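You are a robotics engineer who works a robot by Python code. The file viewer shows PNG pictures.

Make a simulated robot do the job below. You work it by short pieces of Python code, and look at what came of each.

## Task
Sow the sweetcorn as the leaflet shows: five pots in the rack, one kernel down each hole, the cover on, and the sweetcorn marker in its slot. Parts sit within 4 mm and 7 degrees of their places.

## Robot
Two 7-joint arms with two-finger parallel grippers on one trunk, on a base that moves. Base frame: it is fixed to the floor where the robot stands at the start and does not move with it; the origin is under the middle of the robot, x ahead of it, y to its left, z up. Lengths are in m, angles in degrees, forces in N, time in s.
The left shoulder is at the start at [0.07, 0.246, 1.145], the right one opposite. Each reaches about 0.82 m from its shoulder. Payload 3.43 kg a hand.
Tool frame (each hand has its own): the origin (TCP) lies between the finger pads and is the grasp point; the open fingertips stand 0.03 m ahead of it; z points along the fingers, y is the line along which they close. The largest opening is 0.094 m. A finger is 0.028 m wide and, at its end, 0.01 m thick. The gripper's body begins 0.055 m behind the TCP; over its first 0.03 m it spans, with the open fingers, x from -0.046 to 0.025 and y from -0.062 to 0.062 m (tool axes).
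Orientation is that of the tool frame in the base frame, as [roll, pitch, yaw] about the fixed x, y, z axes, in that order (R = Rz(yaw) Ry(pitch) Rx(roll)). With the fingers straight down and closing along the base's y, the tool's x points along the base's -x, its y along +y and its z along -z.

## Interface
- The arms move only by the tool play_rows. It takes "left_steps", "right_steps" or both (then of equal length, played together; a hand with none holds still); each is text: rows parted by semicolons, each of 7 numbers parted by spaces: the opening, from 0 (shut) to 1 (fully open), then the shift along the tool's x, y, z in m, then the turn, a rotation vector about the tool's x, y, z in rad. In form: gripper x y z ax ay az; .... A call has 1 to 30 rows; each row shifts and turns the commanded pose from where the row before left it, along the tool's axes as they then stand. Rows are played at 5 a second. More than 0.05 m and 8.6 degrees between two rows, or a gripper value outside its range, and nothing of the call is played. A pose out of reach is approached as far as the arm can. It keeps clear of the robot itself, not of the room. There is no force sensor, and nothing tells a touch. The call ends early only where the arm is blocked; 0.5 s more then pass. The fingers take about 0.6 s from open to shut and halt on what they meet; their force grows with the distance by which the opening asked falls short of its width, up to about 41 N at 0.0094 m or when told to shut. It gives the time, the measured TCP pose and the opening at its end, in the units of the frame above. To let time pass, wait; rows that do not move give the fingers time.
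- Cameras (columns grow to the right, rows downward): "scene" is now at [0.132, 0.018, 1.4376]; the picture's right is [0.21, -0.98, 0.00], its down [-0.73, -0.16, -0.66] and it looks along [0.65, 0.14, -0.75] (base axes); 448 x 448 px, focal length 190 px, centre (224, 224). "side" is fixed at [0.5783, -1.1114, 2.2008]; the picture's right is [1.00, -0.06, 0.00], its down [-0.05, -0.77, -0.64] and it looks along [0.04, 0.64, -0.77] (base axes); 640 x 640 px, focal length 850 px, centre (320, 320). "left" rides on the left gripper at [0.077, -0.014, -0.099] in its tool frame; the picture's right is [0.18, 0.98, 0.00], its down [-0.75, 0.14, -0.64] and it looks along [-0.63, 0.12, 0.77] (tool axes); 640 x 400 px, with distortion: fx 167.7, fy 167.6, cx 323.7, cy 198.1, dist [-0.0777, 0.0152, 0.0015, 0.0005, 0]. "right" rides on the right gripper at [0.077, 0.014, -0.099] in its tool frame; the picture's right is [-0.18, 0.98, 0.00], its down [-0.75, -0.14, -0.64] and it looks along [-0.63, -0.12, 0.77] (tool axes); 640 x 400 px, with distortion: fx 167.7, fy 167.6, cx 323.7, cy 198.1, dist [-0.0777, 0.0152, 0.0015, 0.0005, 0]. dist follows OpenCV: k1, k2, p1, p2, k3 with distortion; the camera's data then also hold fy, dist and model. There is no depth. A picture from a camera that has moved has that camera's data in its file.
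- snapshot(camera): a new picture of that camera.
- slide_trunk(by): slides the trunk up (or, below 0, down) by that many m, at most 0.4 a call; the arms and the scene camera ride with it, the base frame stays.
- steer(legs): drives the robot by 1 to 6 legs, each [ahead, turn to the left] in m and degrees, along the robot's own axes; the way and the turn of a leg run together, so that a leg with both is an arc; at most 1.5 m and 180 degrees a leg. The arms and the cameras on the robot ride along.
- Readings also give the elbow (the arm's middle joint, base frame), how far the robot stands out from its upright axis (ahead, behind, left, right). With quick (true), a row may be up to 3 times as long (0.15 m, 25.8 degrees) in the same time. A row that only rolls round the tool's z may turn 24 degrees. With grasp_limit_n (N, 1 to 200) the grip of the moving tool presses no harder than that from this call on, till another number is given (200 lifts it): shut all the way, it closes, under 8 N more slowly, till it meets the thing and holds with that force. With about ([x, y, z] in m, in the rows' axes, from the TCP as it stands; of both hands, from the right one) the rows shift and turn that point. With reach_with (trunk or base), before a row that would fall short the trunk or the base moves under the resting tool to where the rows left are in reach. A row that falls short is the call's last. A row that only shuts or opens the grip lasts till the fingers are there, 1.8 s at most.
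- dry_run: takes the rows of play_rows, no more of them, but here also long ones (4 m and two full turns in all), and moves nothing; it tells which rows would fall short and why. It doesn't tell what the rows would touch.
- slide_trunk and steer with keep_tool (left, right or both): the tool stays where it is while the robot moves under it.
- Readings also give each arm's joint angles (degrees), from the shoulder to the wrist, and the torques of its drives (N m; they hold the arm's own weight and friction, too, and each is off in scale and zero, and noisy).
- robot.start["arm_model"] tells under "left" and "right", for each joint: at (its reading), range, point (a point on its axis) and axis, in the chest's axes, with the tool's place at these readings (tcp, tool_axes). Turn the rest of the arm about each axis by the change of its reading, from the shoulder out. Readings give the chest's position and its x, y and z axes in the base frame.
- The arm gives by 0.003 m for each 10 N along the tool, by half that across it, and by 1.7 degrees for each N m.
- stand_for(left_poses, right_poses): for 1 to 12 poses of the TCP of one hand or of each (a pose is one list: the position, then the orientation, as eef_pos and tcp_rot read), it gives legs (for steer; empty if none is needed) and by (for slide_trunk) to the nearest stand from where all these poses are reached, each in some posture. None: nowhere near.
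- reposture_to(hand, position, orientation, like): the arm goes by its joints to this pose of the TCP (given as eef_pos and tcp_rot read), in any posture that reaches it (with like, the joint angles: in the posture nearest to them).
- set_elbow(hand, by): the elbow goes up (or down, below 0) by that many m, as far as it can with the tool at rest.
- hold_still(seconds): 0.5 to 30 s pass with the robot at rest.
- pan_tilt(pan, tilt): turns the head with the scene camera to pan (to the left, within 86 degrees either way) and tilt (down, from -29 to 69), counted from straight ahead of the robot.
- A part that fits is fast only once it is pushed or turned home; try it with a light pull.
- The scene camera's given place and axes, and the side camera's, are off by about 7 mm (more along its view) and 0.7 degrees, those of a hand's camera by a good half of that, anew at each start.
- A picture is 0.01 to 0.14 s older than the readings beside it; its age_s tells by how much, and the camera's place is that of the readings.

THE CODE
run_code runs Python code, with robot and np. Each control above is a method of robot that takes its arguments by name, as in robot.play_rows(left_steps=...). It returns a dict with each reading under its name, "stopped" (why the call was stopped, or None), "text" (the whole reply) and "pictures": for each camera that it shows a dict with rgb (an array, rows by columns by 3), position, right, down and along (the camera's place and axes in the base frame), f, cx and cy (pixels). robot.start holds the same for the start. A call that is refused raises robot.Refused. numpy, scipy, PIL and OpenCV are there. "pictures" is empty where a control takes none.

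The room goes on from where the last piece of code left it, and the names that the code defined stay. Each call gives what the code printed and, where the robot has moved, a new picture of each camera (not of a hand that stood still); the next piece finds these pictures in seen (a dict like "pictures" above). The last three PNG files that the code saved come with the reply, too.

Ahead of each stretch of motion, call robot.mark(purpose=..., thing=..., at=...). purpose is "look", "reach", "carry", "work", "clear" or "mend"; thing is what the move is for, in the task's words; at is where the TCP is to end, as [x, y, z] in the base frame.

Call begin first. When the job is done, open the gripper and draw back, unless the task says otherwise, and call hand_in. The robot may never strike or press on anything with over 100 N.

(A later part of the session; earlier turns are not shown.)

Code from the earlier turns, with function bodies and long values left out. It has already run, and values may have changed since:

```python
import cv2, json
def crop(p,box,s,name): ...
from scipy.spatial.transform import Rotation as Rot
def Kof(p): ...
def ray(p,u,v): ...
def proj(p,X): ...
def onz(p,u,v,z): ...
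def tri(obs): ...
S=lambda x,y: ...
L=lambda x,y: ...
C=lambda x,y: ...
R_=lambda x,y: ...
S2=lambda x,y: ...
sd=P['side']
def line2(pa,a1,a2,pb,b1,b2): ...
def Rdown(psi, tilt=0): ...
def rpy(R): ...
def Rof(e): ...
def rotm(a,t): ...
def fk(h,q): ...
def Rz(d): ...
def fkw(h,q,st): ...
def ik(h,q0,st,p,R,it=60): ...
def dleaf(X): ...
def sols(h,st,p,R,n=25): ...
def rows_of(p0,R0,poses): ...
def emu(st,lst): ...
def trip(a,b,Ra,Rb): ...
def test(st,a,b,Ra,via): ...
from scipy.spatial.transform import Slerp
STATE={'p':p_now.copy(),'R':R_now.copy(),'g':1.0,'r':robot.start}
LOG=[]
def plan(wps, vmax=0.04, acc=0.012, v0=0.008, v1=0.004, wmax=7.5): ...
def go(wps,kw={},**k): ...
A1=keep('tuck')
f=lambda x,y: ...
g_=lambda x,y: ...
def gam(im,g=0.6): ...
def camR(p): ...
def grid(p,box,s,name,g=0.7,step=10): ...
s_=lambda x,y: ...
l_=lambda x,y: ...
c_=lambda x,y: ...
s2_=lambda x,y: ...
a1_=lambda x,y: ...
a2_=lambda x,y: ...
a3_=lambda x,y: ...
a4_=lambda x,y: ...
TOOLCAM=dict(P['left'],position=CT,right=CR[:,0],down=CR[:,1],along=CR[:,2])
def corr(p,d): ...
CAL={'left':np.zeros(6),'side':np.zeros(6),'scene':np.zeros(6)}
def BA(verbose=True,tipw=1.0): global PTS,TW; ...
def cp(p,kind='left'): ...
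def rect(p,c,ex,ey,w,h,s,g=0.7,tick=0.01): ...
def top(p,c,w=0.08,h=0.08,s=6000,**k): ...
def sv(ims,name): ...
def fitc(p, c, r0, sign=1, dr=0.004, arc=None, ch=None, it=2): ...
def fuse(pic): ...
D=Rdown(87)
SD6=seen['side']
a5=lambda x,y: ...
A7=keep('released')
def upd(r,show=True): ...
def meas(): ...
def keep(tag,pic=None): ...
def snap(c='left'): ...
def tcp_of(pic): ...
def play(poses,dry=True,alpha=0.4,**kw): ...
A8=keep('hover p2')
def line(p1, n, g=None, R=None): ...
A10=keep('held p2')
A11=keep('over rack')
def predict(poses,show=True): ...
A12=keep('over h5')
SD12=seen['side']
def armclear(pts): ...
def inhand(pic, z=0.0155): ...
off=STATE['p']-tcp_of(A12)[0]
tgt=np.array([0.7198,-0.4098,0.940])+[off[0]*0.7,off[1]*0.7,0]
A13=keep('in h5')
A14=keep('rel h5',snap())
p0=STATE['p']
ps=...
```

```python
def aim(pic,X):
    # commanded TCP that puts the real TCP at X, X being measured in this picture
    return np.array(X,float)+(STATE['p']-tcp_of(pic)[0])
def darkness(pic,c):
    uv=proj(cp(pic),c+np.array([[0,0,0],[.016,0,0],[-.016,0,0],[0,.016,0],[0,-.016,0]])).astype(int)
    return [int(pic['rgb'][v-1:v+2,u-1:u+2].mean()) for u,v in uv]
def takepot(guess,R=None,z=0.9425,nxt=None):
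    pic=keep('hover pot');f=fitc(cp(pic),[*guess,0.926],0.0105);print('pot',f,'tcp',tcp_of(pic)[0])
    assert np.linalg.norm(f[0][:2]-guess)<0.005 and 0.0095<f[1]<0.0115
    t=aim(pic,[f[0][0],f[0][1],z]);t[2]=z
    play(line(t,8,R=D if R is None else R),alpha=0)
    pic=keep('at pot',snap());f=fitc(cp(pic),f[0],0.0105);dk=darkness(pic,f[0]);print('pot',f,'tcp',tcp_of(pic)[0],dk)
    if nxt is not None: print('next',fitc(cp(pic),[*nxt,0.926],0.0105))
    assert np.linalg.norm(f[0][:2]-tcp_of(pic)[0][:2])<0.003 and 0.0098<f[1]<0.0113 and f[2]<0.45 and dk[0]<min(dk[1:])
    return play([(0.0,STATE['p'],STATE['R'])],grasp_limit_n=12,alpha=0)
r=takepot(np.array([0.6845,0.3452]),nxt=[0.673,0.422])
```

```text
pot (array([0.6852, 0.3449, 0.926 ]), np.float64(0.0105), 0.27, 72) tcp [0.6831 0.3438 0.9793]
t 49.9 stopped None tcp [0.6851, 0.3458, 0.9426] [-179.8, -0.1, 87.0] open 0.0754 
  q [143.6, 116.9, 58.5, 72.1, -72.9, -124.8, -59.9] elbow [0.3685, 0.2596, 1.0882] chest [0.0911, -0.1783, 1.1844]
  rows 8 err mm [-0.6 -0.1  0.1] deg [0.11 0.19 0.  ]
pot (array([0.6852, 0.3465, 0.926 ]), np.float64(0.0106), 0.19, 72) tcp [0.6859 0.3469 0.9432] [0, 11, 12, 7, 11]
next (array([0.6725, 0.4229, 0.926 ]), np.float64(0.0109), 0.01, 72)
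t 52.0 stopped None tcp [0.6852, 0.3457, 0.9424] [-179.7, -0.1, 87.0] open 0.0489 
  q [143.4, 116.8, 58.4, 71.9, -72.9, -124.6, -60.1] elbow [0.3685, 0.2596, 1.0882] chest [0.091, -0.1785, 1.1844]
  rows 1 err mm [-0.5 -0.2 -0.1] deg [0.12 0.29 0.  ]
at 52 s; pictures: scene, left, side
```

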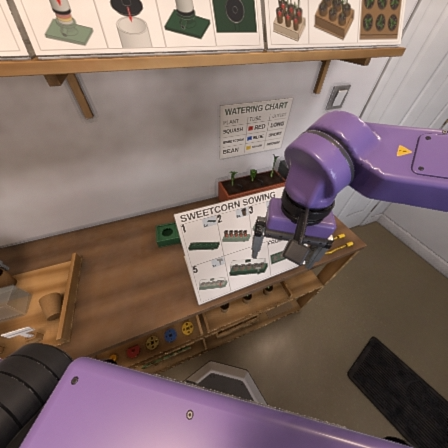

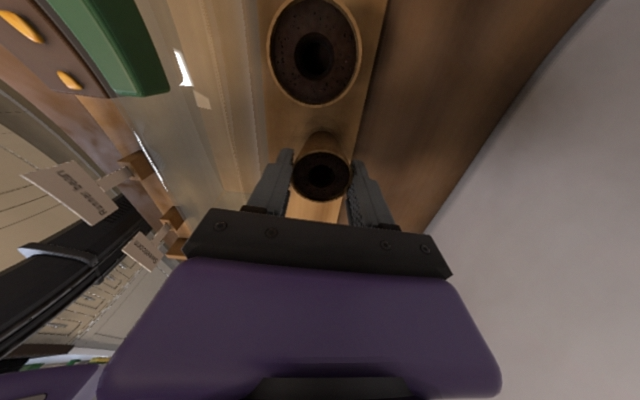

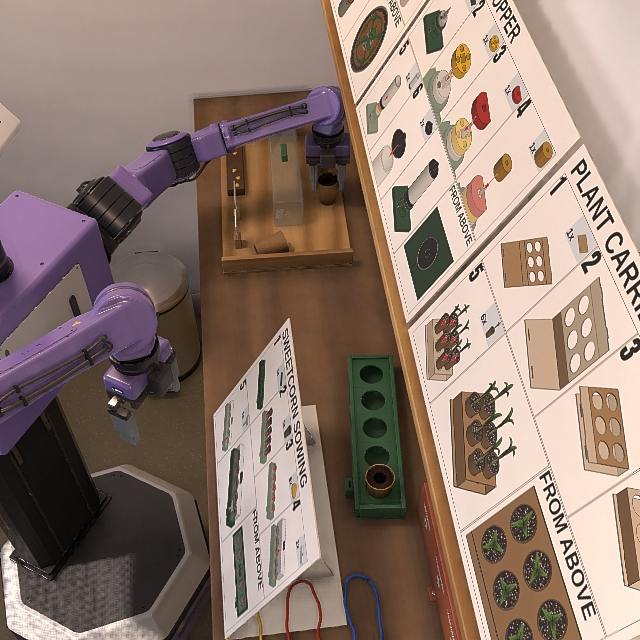

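```python
HOLE={i:np.array([0.7229+0.0031*(4-i),-0.3507+0.0599*(4-i),0.891]) for i in range(1,6)}
def carrypot(i,name,R=None):
    R=D if R is None else R;h=HOLE[i];p0=STATE['p']
    robot.mark(purpose='carry',thing=name+' to its hole in the rack',at=[float(h[0]),float(h[1]),0.939])
    ps=plan([([p0[0],p0[1],1.025],None,0,0.055),([0.728,0.0,1.025],R,0,0.1),([h[0],h[1],1.02],R,0,0.035),([h[0],h[1],0.981],R,0)],vmax=0.04,acc=0.007,v0=0.004,v1=0.003)
    q,mc=predict(ps+[(0,np.array([h[0],h[1],0.939]),R)]);assert mc>0.06
    play(ps,alpha=0.3)
r=carrypot(4,'third pot')
```

```text
predicted q [101.  20.  59.  59. -42. -86.  -5.] elbow [ 0.5534 -0.0756  1.2206] least distance of arm axis to leaflet 0.09 res 0.0
t 58.0 stopped None tcp [0.7248, -0.3506, 0.9808] [179.9, -0.1, 86.8] open 0.0492 
  q [104.8, 20.5, 59.2, 60.3, -38.0, -90.4, -3.4] elbow [0.5502, -0.0705, 1.2432] chest [0.0906, -0.1775, 1.1855]
  rows 27 err mm [ 1.9  0.1 -0.2] deg [ 0.09 -0.11 -0.2 ]
at 58 s; pictures: scene, left, side
```

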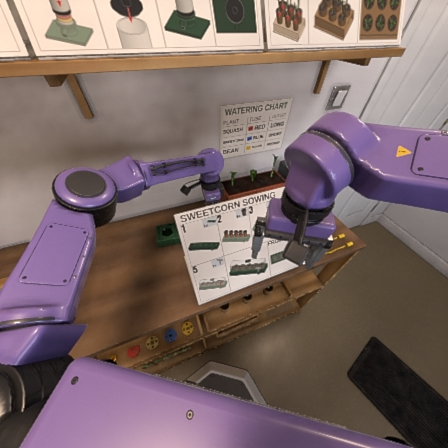

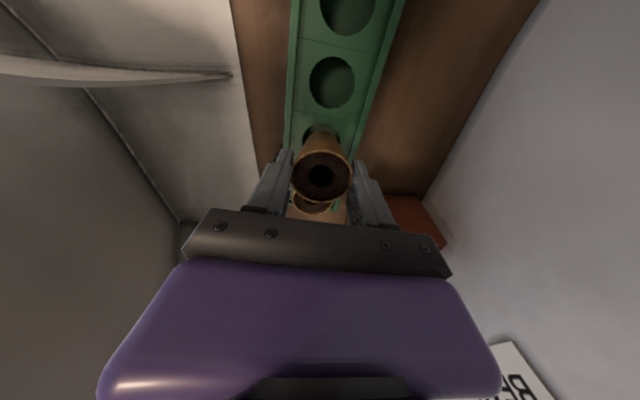

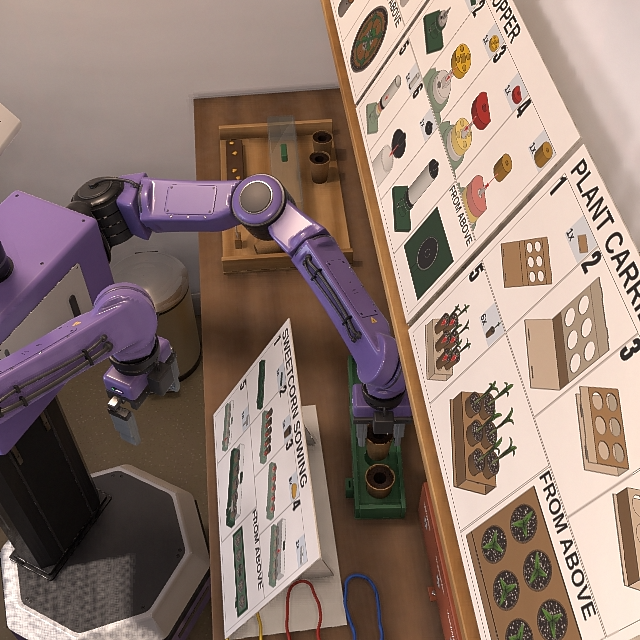

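```python
def setpot(i,z=0.9398):
    pic=keep('over h%d'%i);f=fitc(cp(pic),HOLE[i-1],0.0217,ch=1);ih=inhand(pic);print('neighbour',f,'in hand',ih,'tcp',tcp_of(pic)[0])
    assert np.linalg.norm(f[0]-HOLE[i-1])<0.004 and np.linalg.norm(ih[0][:2])<0.003
    h=f[0]+(HOLE[i]-HOLE[i-1]);t=aim(pic,h);t[2]=z;print('target',t)
    play(line(t,10,R=D),alpha=0)
    pic=keep('in h%d'%i,snap());ih2=inhand(pic);print('in hand',ih2);return np.linalg.norm(ih2[0]-ih[0])
print(setpot(4))
```

```text
neighbour (array([ 0.7269, -0.2911,  0.891 ]), np.float64(0.0218), 0.14, 72) in hand (array([ 0.0004, -0.0001,  0.0155]), np.float64(0.0106), 0.13, 72) tcp [ 0.7241 -0.3503  0.9816]
target [ 0.7232 -0.3513  0.9398]
t 60.4 stopped None tcp [0.7246, -0.352, 0.94] [179.9, -0.1, 86.8] open 0.0492 
  q [100.8, 19.6, 58.5, 58.9, -41.0, -86.1, -5.1] elbow [0.5522, -0.0778, 1.2185] chest [0.0899, -0.1778, 1.1822]
  rows 10 err mm [ 1.4 -0.7  0.2] deg [ 0.09 -0.11 -0.2 ]
in hand (array([ 0.0004, -0.0003,  0.0155]), np.float64(0.0106), 0.15, 72)
0.00015400106571869748
at 60 s; pictures: scene, left, side
```

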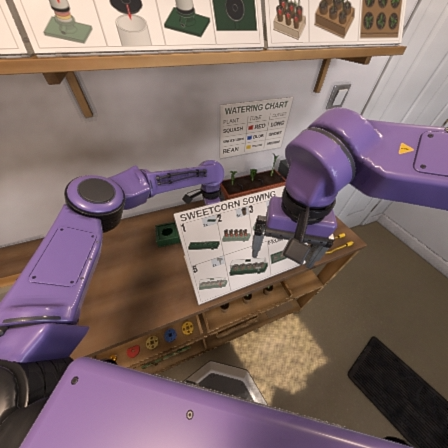

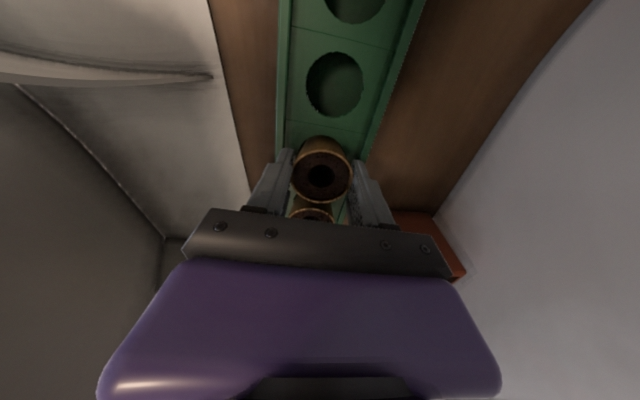

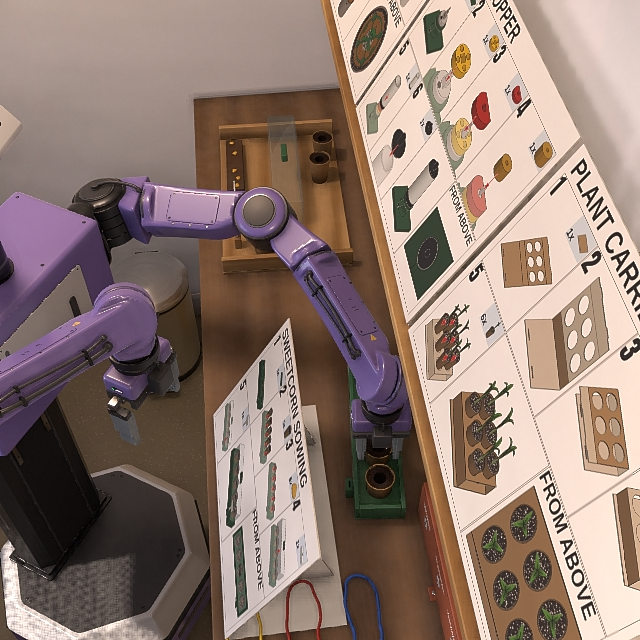

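```python
def leave_to(name,nxt,xy,g=0.8,R=None,z=0.978):
    R=D if R is None else R;p0=STATE['p']
    robot.mark(purpose='clear',thing=name,at=[float(p0[0]),float(p0[1]),1.0])
    play([(0.72,STATE['p'],STATE['R'])],alpha=0)
    pic=keep('released',snap());print('after release',inhand(pic))
    robot.mark(purpose='reach',thing=nxt,at=[float(xy[0]),float(xy[1]),0.9425])
    ps=plan([([p0[0],p0[1],1.02],D,0.72,0.045),([0.728,0.0,1.02],D,g,0.1),([xy[0],xy[1],1.015],R,g,0.04),([xy[0],xy[1],z],R,g)],vmax=0.045,acc=0.007,v0=0.004,v1=0.003)
    predict(ps);return play(ps,alpha=0.3)
r=leave_to('third pot','fourth pot',[0.6735,0.4225],g=0.75,z=0.98)
```

```text
t 60.9 stopped None tcp [0.7231, -0.3523, 0.9401] [-180.0, -0.1, 87.4] open 0.0681 
  q [100.9, 19.6, 58.4, 59.2, -41.0, -85.9, -4.6] elbow [0.5526, -0.0733, 1.2194] chest [0.0897, -0.1778, 1.1822]
  rows 1 err mm [-0.1 -1.   0.3] deg [ 0.1 -0.   0.4]
after release (array([0.0009, 0.0004, 0.0155]), np.float64(0.0105), 0.12, 72)
predicted q [ 151.  111.   64.   55.  -78. -131.  -71.] elbow [0.3892 0.256  1.1049] least distance of arm axis to leaflet 0.093 res 0.0
t 66.8 stopped None tcp [0.6714, 0.4227, 0.979] [-179.8, -0.1, 87.1] open 0.0701 
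  q [145.9, 111.4, 66.3, 55.7, -75.7, -129.7, -71.3] elbow [0.3847, 0.2575, 1.1095] chest [0.0907, -0.1786, 1.1823]
  rows 27 err mm [-2.1  0.2 -1. ] deg [0.11 0.19 0.1 ]
at 67 s; pictures: scene, left, side
```

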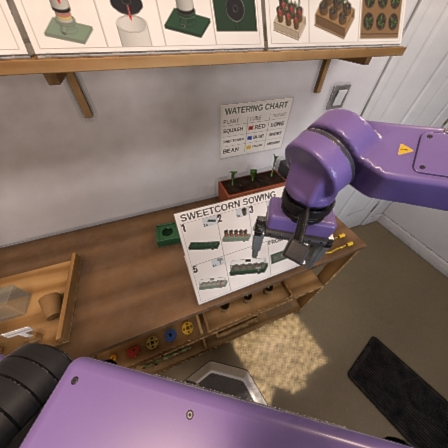

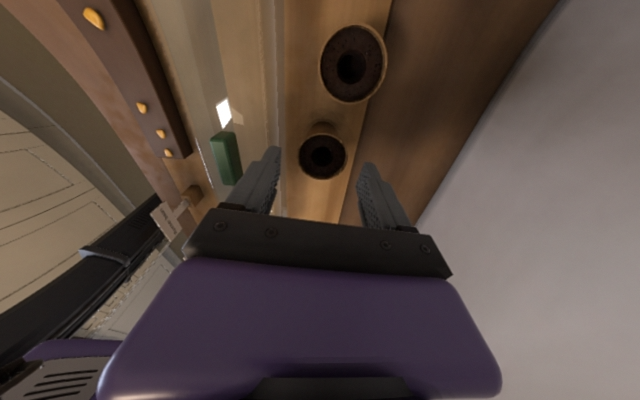

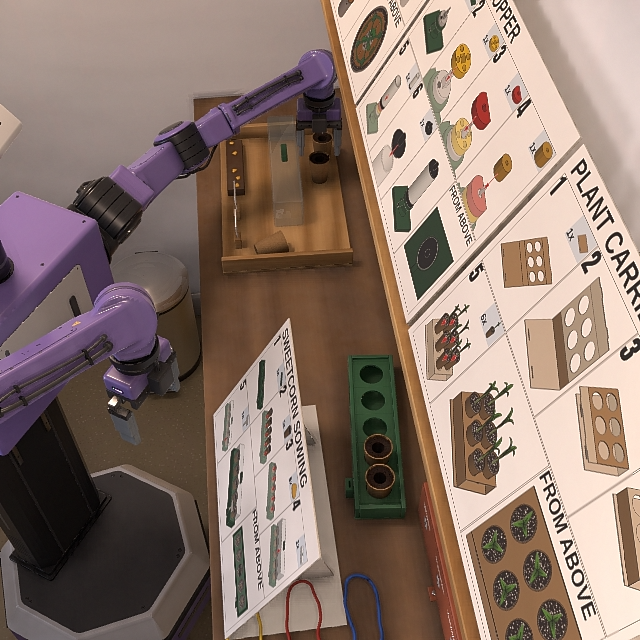

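```python
B1=seen['left']
print([t for t,_,_ in LOG])
sv([top(cp(B1),[0.62,0.43,0.94],0.16,0.34,3000),top(cp(sd,'side'),[0.62,0.43,0.94],0.16,0.34,3000),top(cp(A1),[0.62,0.43,0.94],0.16,0.34,3000)],'a.png')
sv([top(cp(B1),[0.62,0.43,0.868],0.16,0.34,3000),top(cp(sd,'side'),[0.62,0.43,0.868],0.16,0.34,3000),top(cp(A8),[0.62,0.43,0.868],0.16,0.34,3000)],'b.png')
```

```text
['start', 'tuck', 'drive', 'stand', 'hover p1', 'at p1', 'fallen', 'released', 'hover p2', 'at p2', 'held p2', 'over rack', 'over h5', 'in h5', 'rel h5', 'hover pot', 'at pot', 'over h4', 'in h4', 'released']
at 67 s; pictures: a.png, b.png
```

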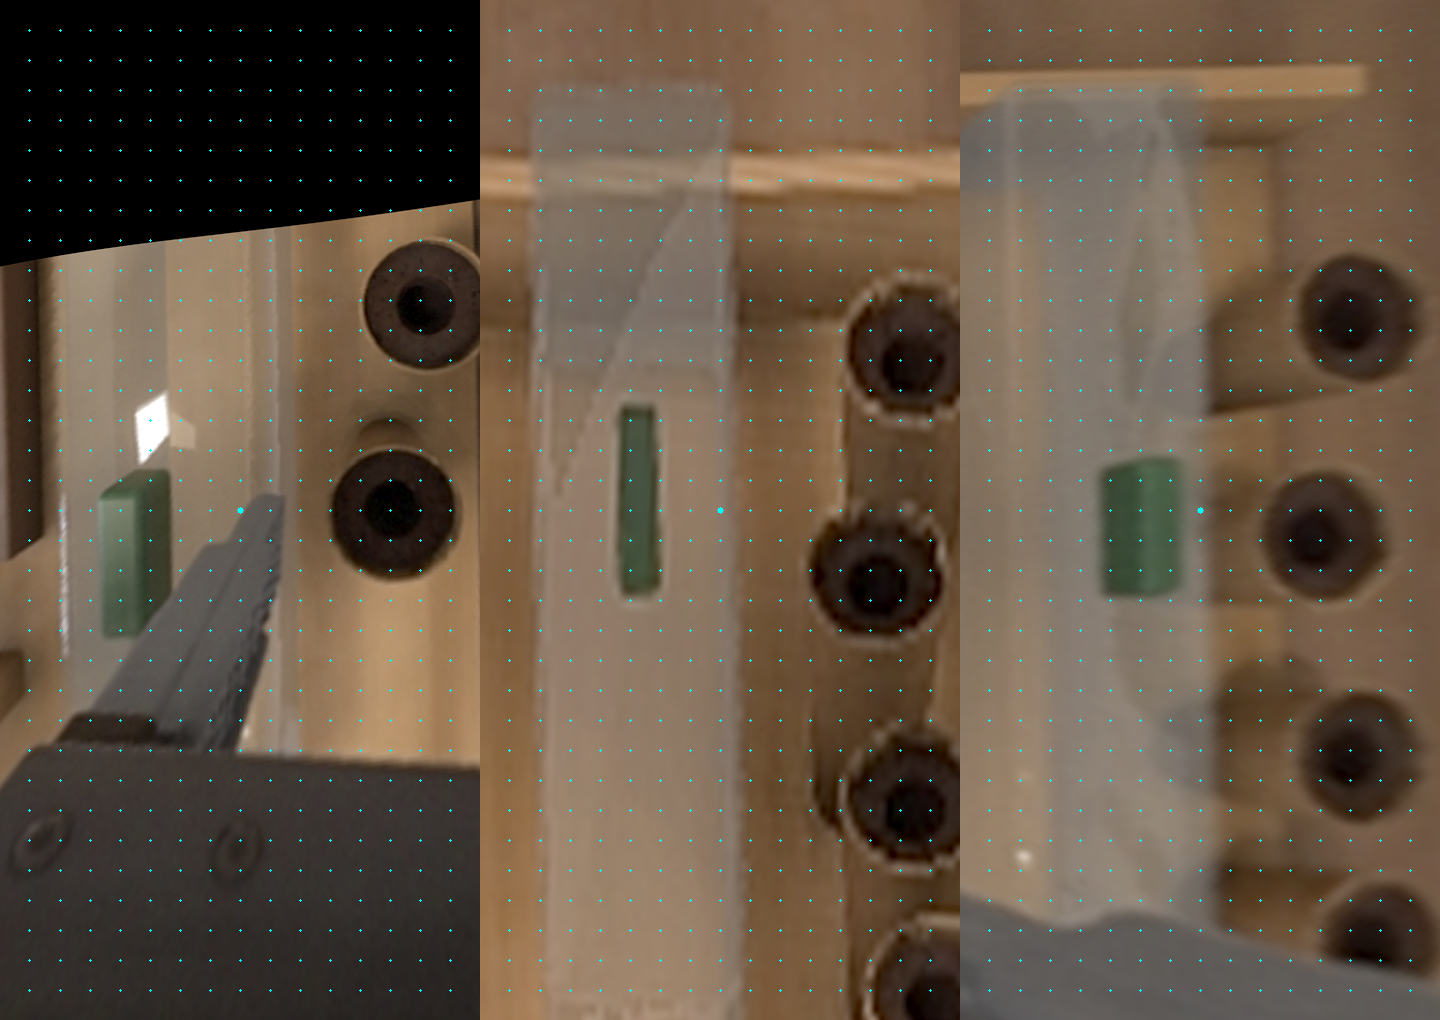

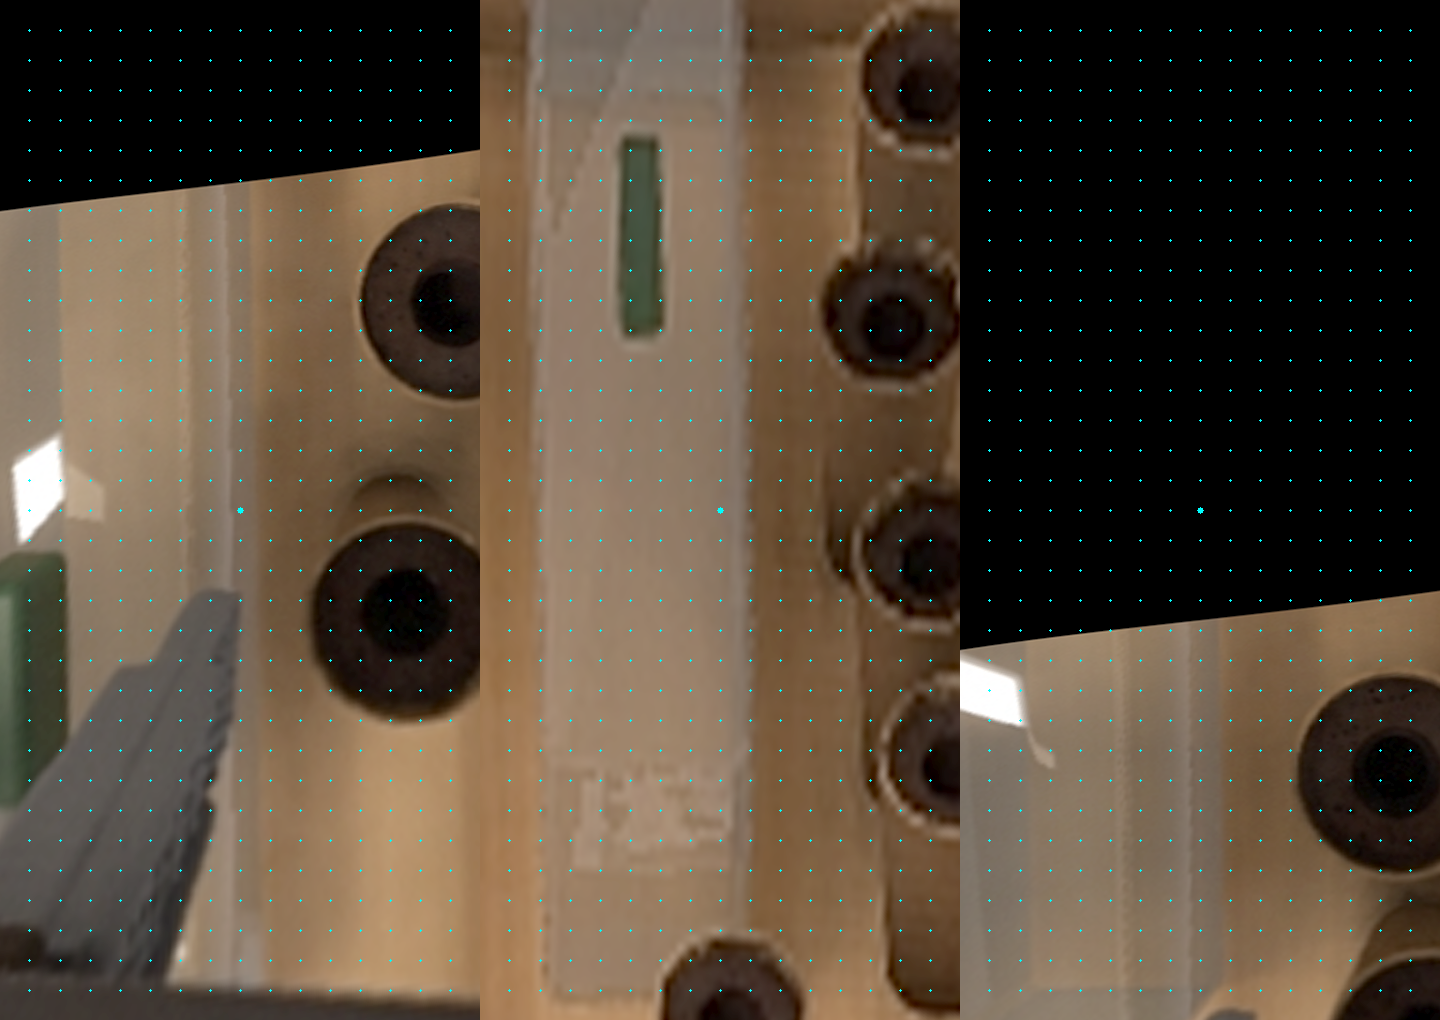

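```python
tc=corr(TOOLCAM,CAL['left'])
def onx(p,u,v,x):
    o,d=ray(p,u,v);return o+d*(x-o[0])/d[0]
for nm,(x,y) in {'tip inner':(372,163),'tip outer':(300,160),'step inner':(262,243),'step outer':(205,252),'root outer':(45,495),'R tip inner':(861,251),'R tip outer':(915,260),'R step in':(965,362),'R step out':(1005,378),'R root':(1145,635)}.items():
    print(nm,onx(tc,220+x/6,120+y/6,0.0135))
sv([rect(cp(SD6,'side'),[0.622,0.184,0.95],[1,0,0],[0,0,-1],0.08,0.12,6000),rect(cp(sd,'side'),[0.503,0.304-0.047-0.012,1.18],[1,0,0],[0,0,-1],0.08,0.12,6000)],'a.png')
```

```text
tip inner [ 0.0135 -0.0349  0.0302]
tip outer [ 0.0135 -0.0439  0.0277]
step inner [ 0.0135 -0.0426  0.0045]
step outer [ 0.0135 -0.0478  0.0007]
root outer [ 0.0135 -0.0478 -0.04  ]
R tip inner [0.0135 0.0335 0.0285]
R tip outer [0.0135 0.0417 0.0288]
R step in [0.0135 0.0418 0.0027]
R step out [0.0135 0.0464 0.0006]
R root [ 0.0135  0.0473 -0.0401]
at 67 s; pictures: a.png
```

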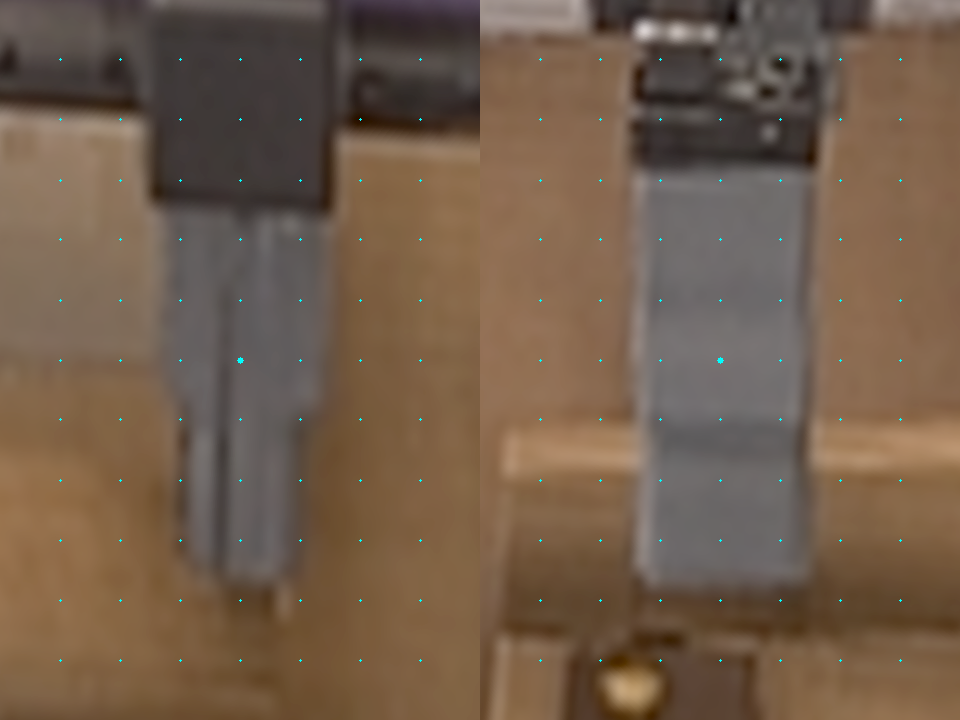

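```python
def down2(t,n,g=None,R=None,k=3):
    # slow descent whose sideways correction, turn and opening are done in the first k rows
    ps=line(t,n,g,R);p0=STATE['p'];out=[];t=np.array(t)
    sl=Slerp([0,1],Rot.from_matrix([STATE['R'],ps[-1][2]]))
    for i,(gg,p,RR) in enumerate(ps):
        u=min(1,(i+1)/k);out.append((ps[-1][0],np.r_[p0[:2]+(t[:2]-p0[:2])*u,p[2]],sl(u).as_matrix()))
    return out
def takepot(guess,R=None,z=0.9425,nxt=None,g=None,n=8):
    pic=keep('hover pot');f=fitc(cp(pic),[*guess,0.926],0.0105);print('pot',f,'tcp',tcp_of(pic)[0])
    assert np.linalg.norm(f[0][:2]-guess)<0.005 and 0.0095<f[1]<0.0115
    R=D if R is None else R;ofs=-R[:,2]*((z-0.931)/-R[2,2])
    t=aim(pic,f[0]+ofs);t[2]=z
    play(down2(t,n,g,R,2),alpha=0)
    pic=keep('at pot',snap());f=fitc(cp(pic),f[0],0.0105);dk=darkness(pic,f[0]);print('pot',f,'tcp',tcp_of(pic)[0],dk)
    if nxt is not None: print('next',fitc(cp(pic),[*nxt,0.926],0.0105))
    assert np.linalg.norm((f[0]+ofs)[:2]-tcp_of(pic)[0][:2])<0.003 and 0.0098<f[1]<0.0113 and f[2]<0.45 and dk[0]<min(dk[1:])
    return play([(0.0,STATE['p'],STATE['R'])],grasp_limit_n=12,alpha=0)
r=takepot(np.array([0.6725,0.4225]),z=0.946,g=0.68,n=9,nxt=[0.6857,0.498])
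```

```text
pot (array([0.6717, 0.4235, 0.926 ]), np.float64(0.0103), 0.28, 72) tcp [0.6716 0.4235 0.9785]
t 69.0 stopped None tcp [0.6733, 0.4231, 0.9458] [-179.8, -0.1, 87.1] open 0.064 
  q [146.1, 112.6, 61.5, 54.4, -78.2, -122.1, -75.8] elbow [0.3831, 0.2586, 1.1003] chest [0.0907, -0.1786, 1.1823]
  rows 9 err mm [ 0.3  0.5 -0.2] deg [0.11 0.19 0.1 ]
pot (array([0.6723, 0.4216, 0.926 ]), np.float64(0.0106), 0.22, 72) tcp [0.6728 0.4222 0.9463] [0, 7, 7, 9, 9]
next (array([0.6843, 0.4969, 0.926 ]), np.float64(0.0109), 0.01, 72)
t 70.8 stopped None tcp [0.6729, 0.4231, 0.9459] [-179.8, -0.1, 87.1] open 0.047 
  q [146.0, 112.5, 61.6, 54.3, -78.1, -122.0, -75.9] elbow [0.3831, 0.2586, 1.1003] chest [0.0906, -0.1788, 1.1823]
  rows 1 err mm [-0.1  0.5 -0.1] deg [0.11 0.19 0.1 ]
at 71 s; pictures: scene, left, side
```

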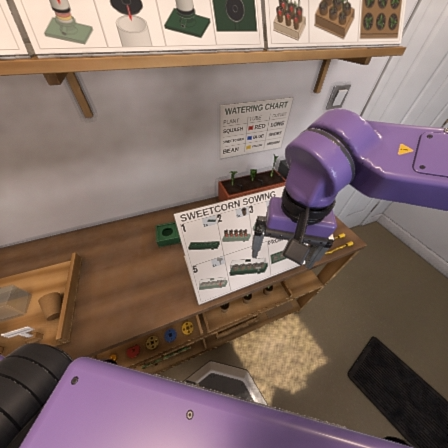

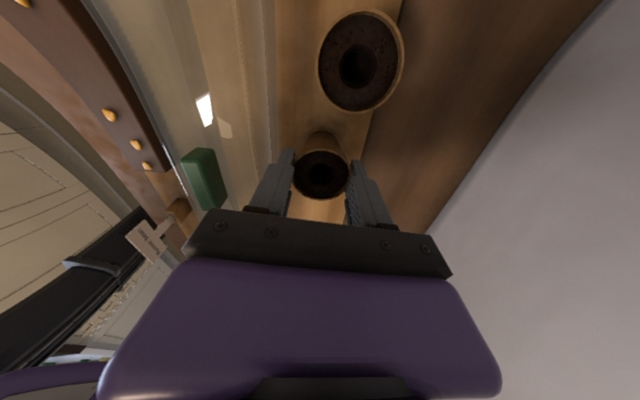

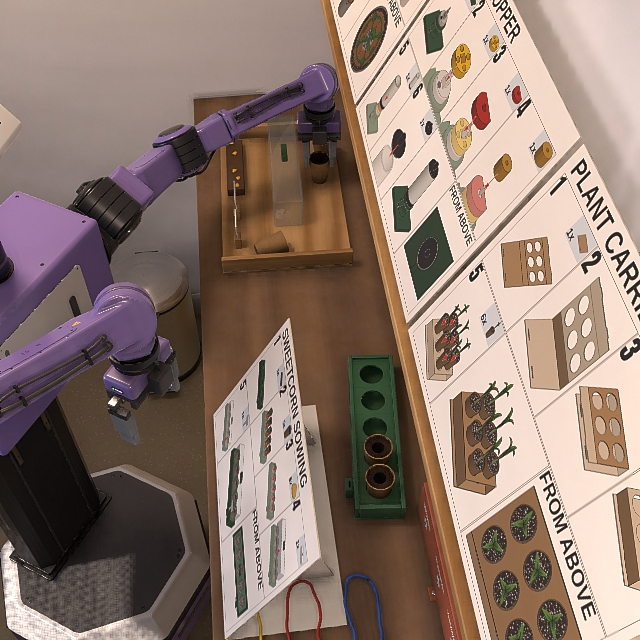

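```python
def carrypot(i,name,R=None,dz=0.0,dx=0.0):
    R=D if R is None else R;h=HOLE[i];p0=STATE['p'];o=-R[:,2]*((0.0115+dz)/-R[2,2])
    robot.mark(purpose='carry',thing=name+' to its hole in the rack',at=[float(h[0]),float(h[1]),0.94+dz])
    ps=plan([([p0[0]+dx,p0[1],1.025+dz],None,0,0.05),([0.728,0.0,1.025+dz],R,0,0.1),([h[0]+o[0],h[1]+o[1],1.02+dz],R,0,0.035),([h[0]+o[0],h[1]+o[1],0.981+dz],R,0)],vmax=0.04,acc=0.007,v0=0.004,v1=0.003)
    q,mc=predict(ps+[(0,np.array([h[0],h[1],0.939]),R)]);assert mc>0.06
    play(ps,alpha=0.3)
print(inhand(seen['left'],0.020))
r=carrypot(3,'fourth pot',dz=0.0035,dx=0.01)
```

```text
(array([-0.0012, -0.0003,  0.02  ]), np.float64(0.0104), 0.28, 72)
predicted q [105.  31.  56.  72. -45. -83.  -5.] elbow [ 0.5603 -0.0179  1.2332] least distance of arm axis to leaflet 0.107 res 0.0
t 76.8 stopped None tcp [0.7283, -0.2918, 0.9865] [-179.9, 0.0, 87.1] open 0.047 
  q [109.7, 31.5, 56.5, 72.8, -40.4, -88.4, -3.8] elbow [0.5558, -0.0145, 1.257] chest [0.0907, -0.1789, 1.1828]
  rows 27 err mm [ 2.3 -1.   2. ] deg [0.01 0.1  0.1 ]
at 77 s; pictures: scene, left, side
```

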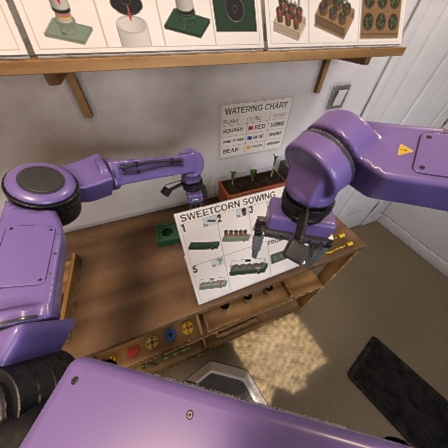

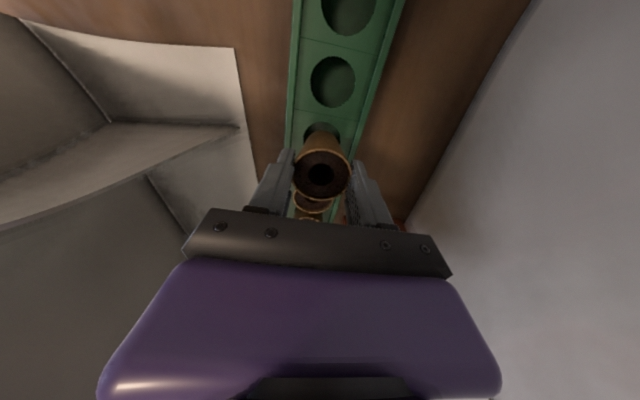

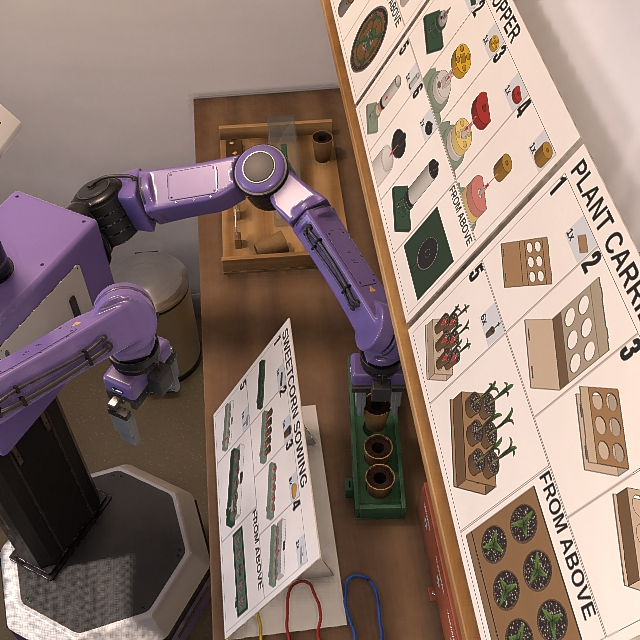

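```python
def setpot(i,z=0.9398,zs=0.0155):
    pic=keep('over h%d'%i);f=fitc(cp(pic),HOLE[i-1],0.0217,ch=1);ih=inhand(pic,zs);print('neighbour',f,'in hand',ih,'tcp',tcp_of(pic)[0])
    assert np.linalg.norm(f[0]-HOLE[i-1])<0.004 and np.linalg.norm(ih[0][:2])<0.003
    h=f[0]+(HOLE[i]-HOLE[i-1])-D[:,0]*ih[0][0]*0.7;t=aim(pic,h);t[2]=z-0.7*(tcp_of(pic)[0][2]-STATE['p'][2]);print('target',t)
    play(down2(t,10,R=D),alpha=0)
    pic=keep('in h%d'%i,snap());ih2=inhand(pic,zs);print('in hand',ih2);return np.linalg.norm(ih2[0]-ih[0])
print(setpot(3,0.9433,0.020))
def dry(wps): 
    poses=[(1,np.array(p),R) for p,R in wps];return robot.dry_run(left_steps=rows_of(STATE['p'],STATE['R'],poses))['text']
for tl in (0,-8,-12,-15,-20):
    R=Rdown(87,tl);y=0.4975-0.0115*np.tan(np.radians(-tl))
    print(tl,dry([([0.726,-0.29,1.02],D),([0.728,0,1.02],D),([0.6845,y,1.01],R),([0.6845,y,0.942],R),([0.6845,y,1.01],R)])[:150]);predict([(1,np.array([0.728+(0.6845-0.728)*u,y*u,1.0]),Rdown(87,tl*u)) for u in np.linspace(-0.5,1,20)])
```

```text
neighbour (array([ 0.7299, -0.231 ,  0.891 ]), np.float64(0.0219), 0.15, 72) in hand (array([-0.0009, -0.0001,  0.02  ]), np.float64(0.0106), 0.15, 72) tcp [ 0.7269 -0.2906  0.9864]
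target [ 0.7266 -0.2907  0.9424]
t 79.1 stopped None tcp [0.727, -0.2905, 0.9427] [-179.9, 0.0, 87.1] open 0.047 
  q [104.6, 31.3, 56.8, 72.0, -45.0, -83.6, -5.2] elbow [0.5595, -0.017, 1.2365] chest [0.0909, -0.1786, 1.1846]
  rows 10 err mm [0.4 0.2 0.3] deg [0.01 0.1  0.1 ]
in hand (array([-0.0009, -0.0001,  0.02  ]), np.float64(0.0105), 0.13, 72)
5.4787459661066814e-05
0 left hand would fall short: row 3, 4, 5 (row 3: the arm is stretched; short by 0.022 m and 0.0 degrees; no clear posture reaches the last pose from he
predicted q [ 123.   85.   36.   11.  -35. -105. -106.] elbow [0.4595 0.2243 1.1871] least distance of arm axis to leaflet 0.155 res 0.0153
-8 every row is in reach
predicted q [ 145.   93.   48.   25.  -75. -106.  -97.] elbow [0.4368 0.2412 1.1782] least distance of arm axis to leaflet 0.158 res 0.0002
-12 every row is in reach
predicted q [ 144.  100.   60.   36.  -89. -110.  -91.] elbow [0.4172 0.2517 1.156 ] least distance of arm axis to leaflet 0.16 res 0.0001
-15 every row is in reach
predicted q [ 143.  103.   63.   42.  -93. -110.  -88.] elbow [0.4075 0.2556 1.1454] least distance of arm axis to leaflet 0.161 res 0.0
-20 every row is in reach
predicted q [ 141.  107.   65.   50.  -98. -110.  -85.] elbow [0.3943 0.2598 1.1328] least distance of arm axis to leaflet 0.164 res 0.0
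at 79 s; pictures: scene, left, side
```

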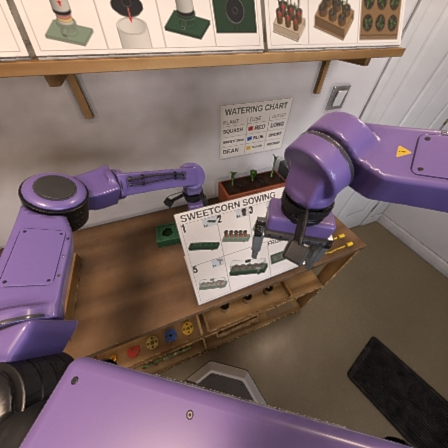

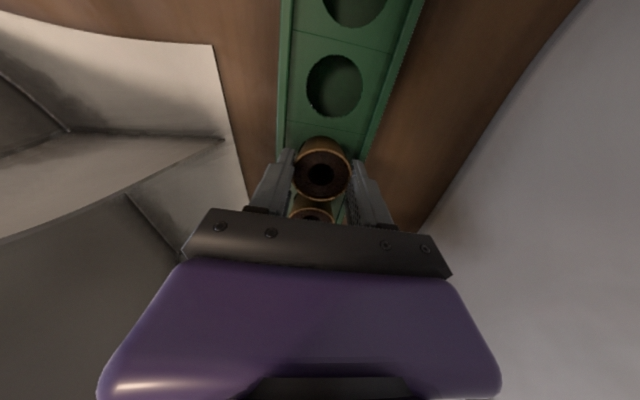

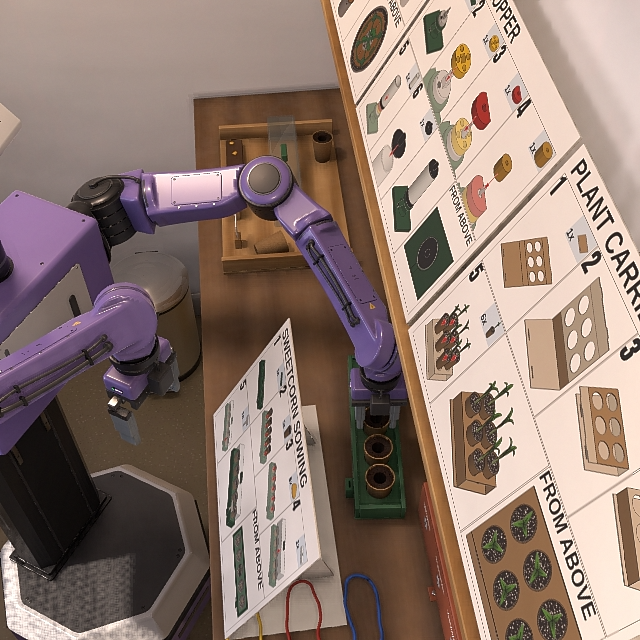

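```python
T5=Rdown(87,-15);o5=-T5[:,2]*(0.0125/-T5[2,2]);print(o5)
r=leave_to('fourth pot','fifth pot',[0.6857+o5[0],0.4972+o5[1]],g=0.8,R=T5,z=0.981)
```

```text
[-0.0002 -0.0033  0.0125]
t 79.6 stopped None tcp [0.7272, -0.2905, 0.9424] [-179.9, 0.0, 87.1] open 0.0679 
  q [104.5, 31.2, 56.8, 71.9, -45.0, -83.6, -5.3] elbow [0.5592, -0.017, 1.2341] chest [0.0908, -0.1786, 1.1846]
  rows 1 err mm [0.6 0.2 0. ] deg [0.01 0.1  0.1 ]
after release (array([ 0.0018, -0.0006,  0.0155]), np.float64(0.0102), 0.13, 72)
predicted q [ 149.  104.   58.   42.  -96. -108.  -90.] elbow [0.4085 0.2533 1.1356] least distance of arm axis to leaflet 0.112 res 0.0001
t 85.5 stopped None tcp [0.6836, 0.4942, 0.9803] [180.0, -15.0, 87.0] open 0.0761 
  q [142.6, 103.9, 60.5, 42.1, -92.5, -106.8, -89.2] elbow [0.4083, 0.2544, 1.1394] chest [0.0908, -0.1782, 1.1841]
  rows 27 err mm [-1.9  0.3 -0.7] deg [ 0. -0.  0.]
at 86 s; pictures: scene, left, side
```

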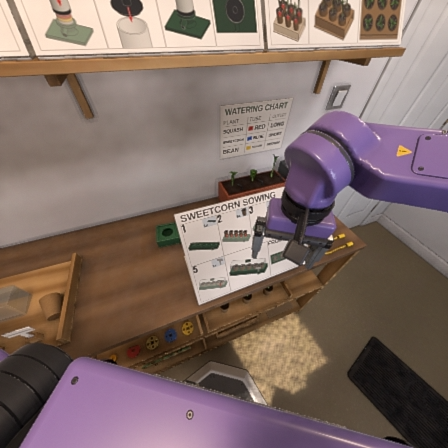

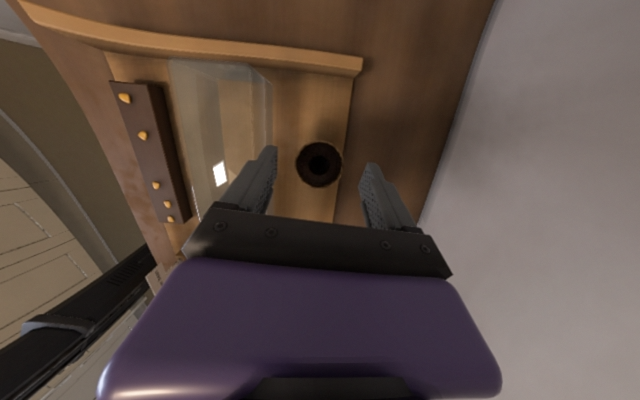

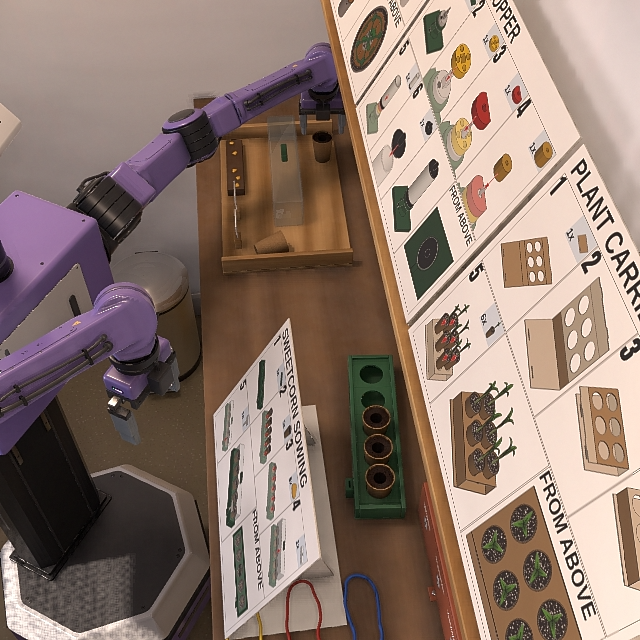

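```python
r=takepot(np.array([0.6845,0.4972]),R=T5,z=0.9435,n=9)
```

```text
pot (array([0.6843, 0.4972, 0.926 ]), np.float64(0.01), 0.27, 72) tcp [0.6849 0.4941 0.9809]
t 87.7 stopped None tcp [0.6833, 0.4943, 0.9431] [180.0, -15.0, 87.1] open 0.0761 
  q [145.7, 105.3, 52.5, 40.8, -92.8, -100.3, -91.3] elbow [0.4039, 0.2539, 1.1277] chest [0.0914, -0.1781, 1.1843]
  rows 9 err mm [-0.9  0.6 -0.4] deg [ 0.  -0.   0.1]
pot (array([0.6855, 0.4977, 0.926 ]), np.float64(0.0104), 0.31, 72) tcp [0.6853 0.4941 0.9425] [0, 10, 8, 9, 10]
t 90.3 stopped None tcp [0.6833, 0.4946, 0.9432] [180.0, -14.9, 87.1] open 0.0469 
  q [145.7, 105.0, 52.0, 40.3, -92.3, -100.1, -91.6] elbow [0.4047, 0.253, 1.1311] chest [0.0913, -0.1783, 1.1843]
  rows 1 err mm [-0.9  0.9 -0.3] deg [-0.1   0.01  0.1 ]
at 90 s; pictures: scene, left, side
```

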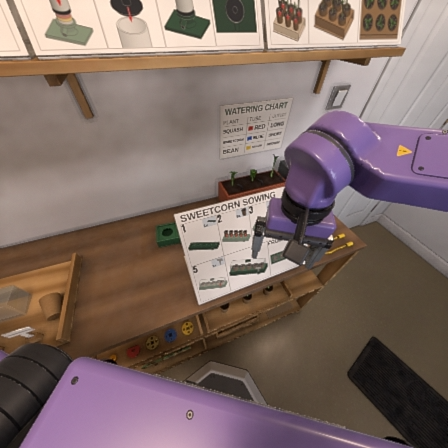

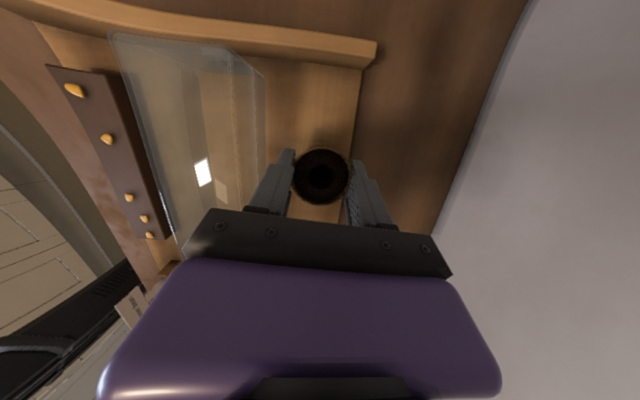

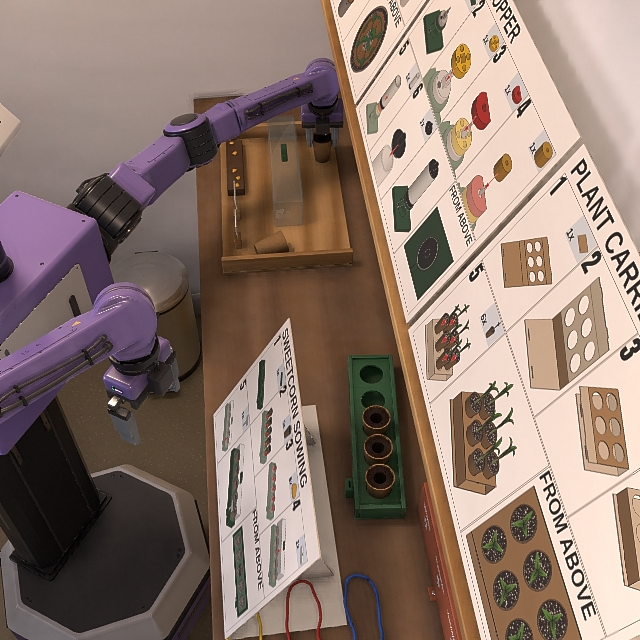

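```python
B5=keep('held p5')
def potrel(pic,dz):
    # soil hole relative to the TCP in base axes, taking it to lie dz below the TCP
    t,R=tcp_of(pic);f=fitc(cp(pic),t-R[:,2]*dz/R[2,2],0.0105);return f[0]-t,f[1:]
print(potrel(B5,0.0175))
r=carrypot(2,'fifth pot',R=T5,dz=0.001,dx=0.003)
print(potrel(snap(),0.0175))
```

```text
(array([-0.0001,  0.0025, -0.0175]), (np.float64(0.0103), 0.22, 72))
predicted q [104.  33.  56.  74. -47. -99.   3.] elbow [ 0.562  -0.0083  1.2316] least distance of arm axis to leaflet 0.108 res 0.0
t 96.2 stopped None tcp [0.7303, -0.2353, 0.9824] [179.9, -15.1, 87.1] open 0.0469 
  q [108.7, 33.4, 57.0, 74.5, -42.5, -104.9, 5.0] elbow [0.5583, -0.0056, 1.2536] chest [0.0911, -0.1783, 1.1832]
  rows 27 err mm [ 1.4 -1.1  0.4] deg [ 0.09 -0.1   0.07]
(array([ 0.    ,  0.0032, -0.0175]), (np.float64(0.0108), 0.14, 72))
at 96 s; pictures: scene, left, side
```

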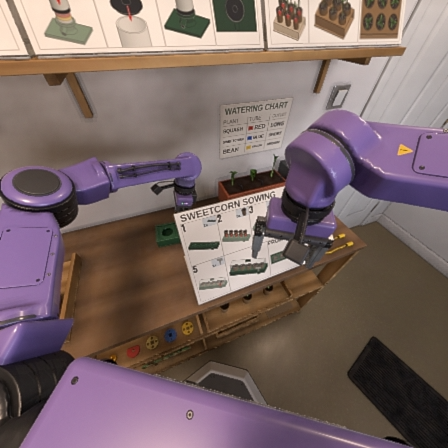

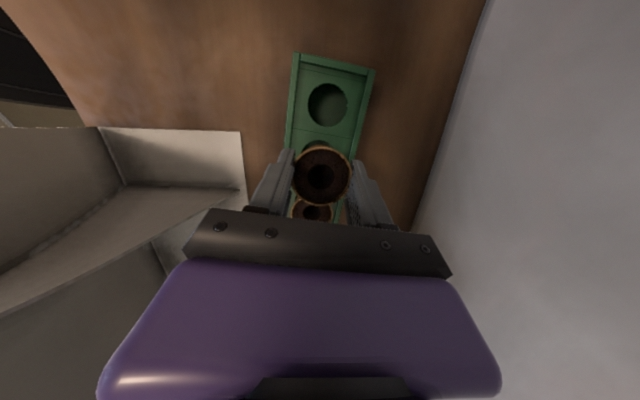

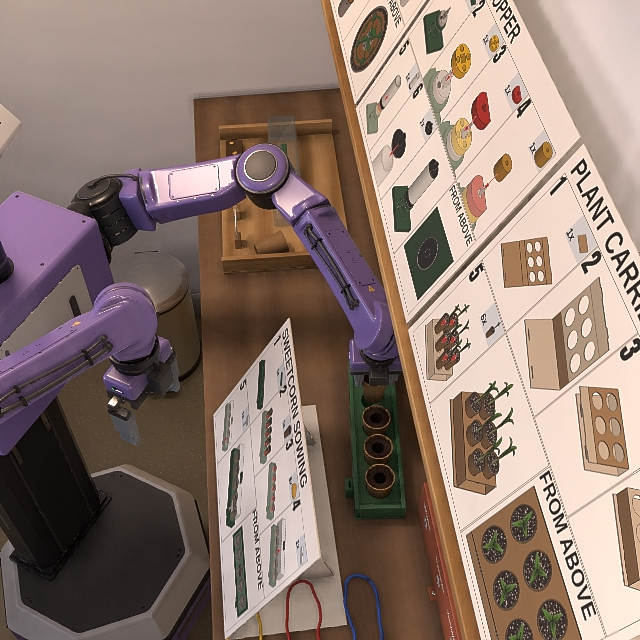

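```python
pic=keep('over h2');f=fitc(cp(pic),HOLE[1],0.0217,ch=1);rel=potrel(pic,0.0175)[0];print(f,rel,tcp_of(pic)[0])
h=f[0]+(HOLE[2]-HOLE[1])-rel;t=aim(pic,h);t[2]=0.9405-0.7*(tcp_of(pic)[0][2]-STATE['p'][2]);print(t)
play(down2(t,10,R=T5),alpha=0)
pic=keep('in h2',snap());print(potrel(pic,0.0175))
SDn=snap('side');SCn=snap('scene')
def cone_pts(x,n=48):
    # x: rim centre x,y, azimuth of base->rim; lying on the tray floor
    a=np.radians(x[2]);al=np.arctan((PR-PB)/PH);ah=np.array([np.cos(a),np.sin(a),0]);ax=ah*np.cos(al)+np.array([0,0,np.sin(al)])
    u=np.array([-np.sin(a),np.cos(a),0]);v=np.cross(ax,u);c=np.array([x[0],x[1],ZT+PR*np.cos(al)]);th=np.linspace(0,2*np.pi,n)[:,None]
    ring=np.cos(th)*u+np.sin(th)*v;return c+PR*ring,c-PH*ax+PB*ring,c,ax
PR,PB,PH,ZT=0.0243,0.018,0.063,0.868
def overlay(p,curves,c,half,s,g=0.6):
    uv=proj(p,c)[0];box=tuple(int(a) for a in (uv[0]-half,uv[1]-half,uv[0]+half,uv[1]+half));im=grid(p,box,s,None,g).copy()
    for X in curves:
        for q in (proj(p,X)-box[:2])*s: cv2.circle(im,(int(q[0]),int(q[1])),1,(0,255,255),-1)
    return im
x=[0.585,0.197,20];r1,r2,c,ax=cone_pts(x)
sv([overlay(cp(A7),[r1,r2],c-0.03*ax,48,6),overlay(cp(SDn,'side'),[r1,r2],c-0.03*ax,32,9),overlay(cp(SCn,'scene'),[r1,r2],c-0.03*ax,24,12)],'a.png')
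```

```text
(array([ 0.7329, -0.171 ,  0.891 ]), np.float64(0.0217), 0.14, 72) [-0.0001  0.0033 -0.0175] [ 0.7298 -0.2336  0.9829]
[ 0.7295 -0.2353  0.9399]
t 98.6 stopped None tcp [0.7293, -0.2351, 0.9405] [179.9, -15.0, 87.1] open 0.0469 
  q [103.7, 32.7, 57.3, 73.2, -47.1, -100.1, 3.5] elbow [0.5626, -0.0122, 1.2286] chest [0.0912, -0.1783, 1.1836]
  rows 10 err mm [-0.2  0.2  0.6] deg [-0.   -0.1   0.07]
(array([-0.0001,  0.0033, -0.0175]), (np.float64(0.0108), 0.14, 72))
at 99 s; pictures: scene, left, side, a.png
```

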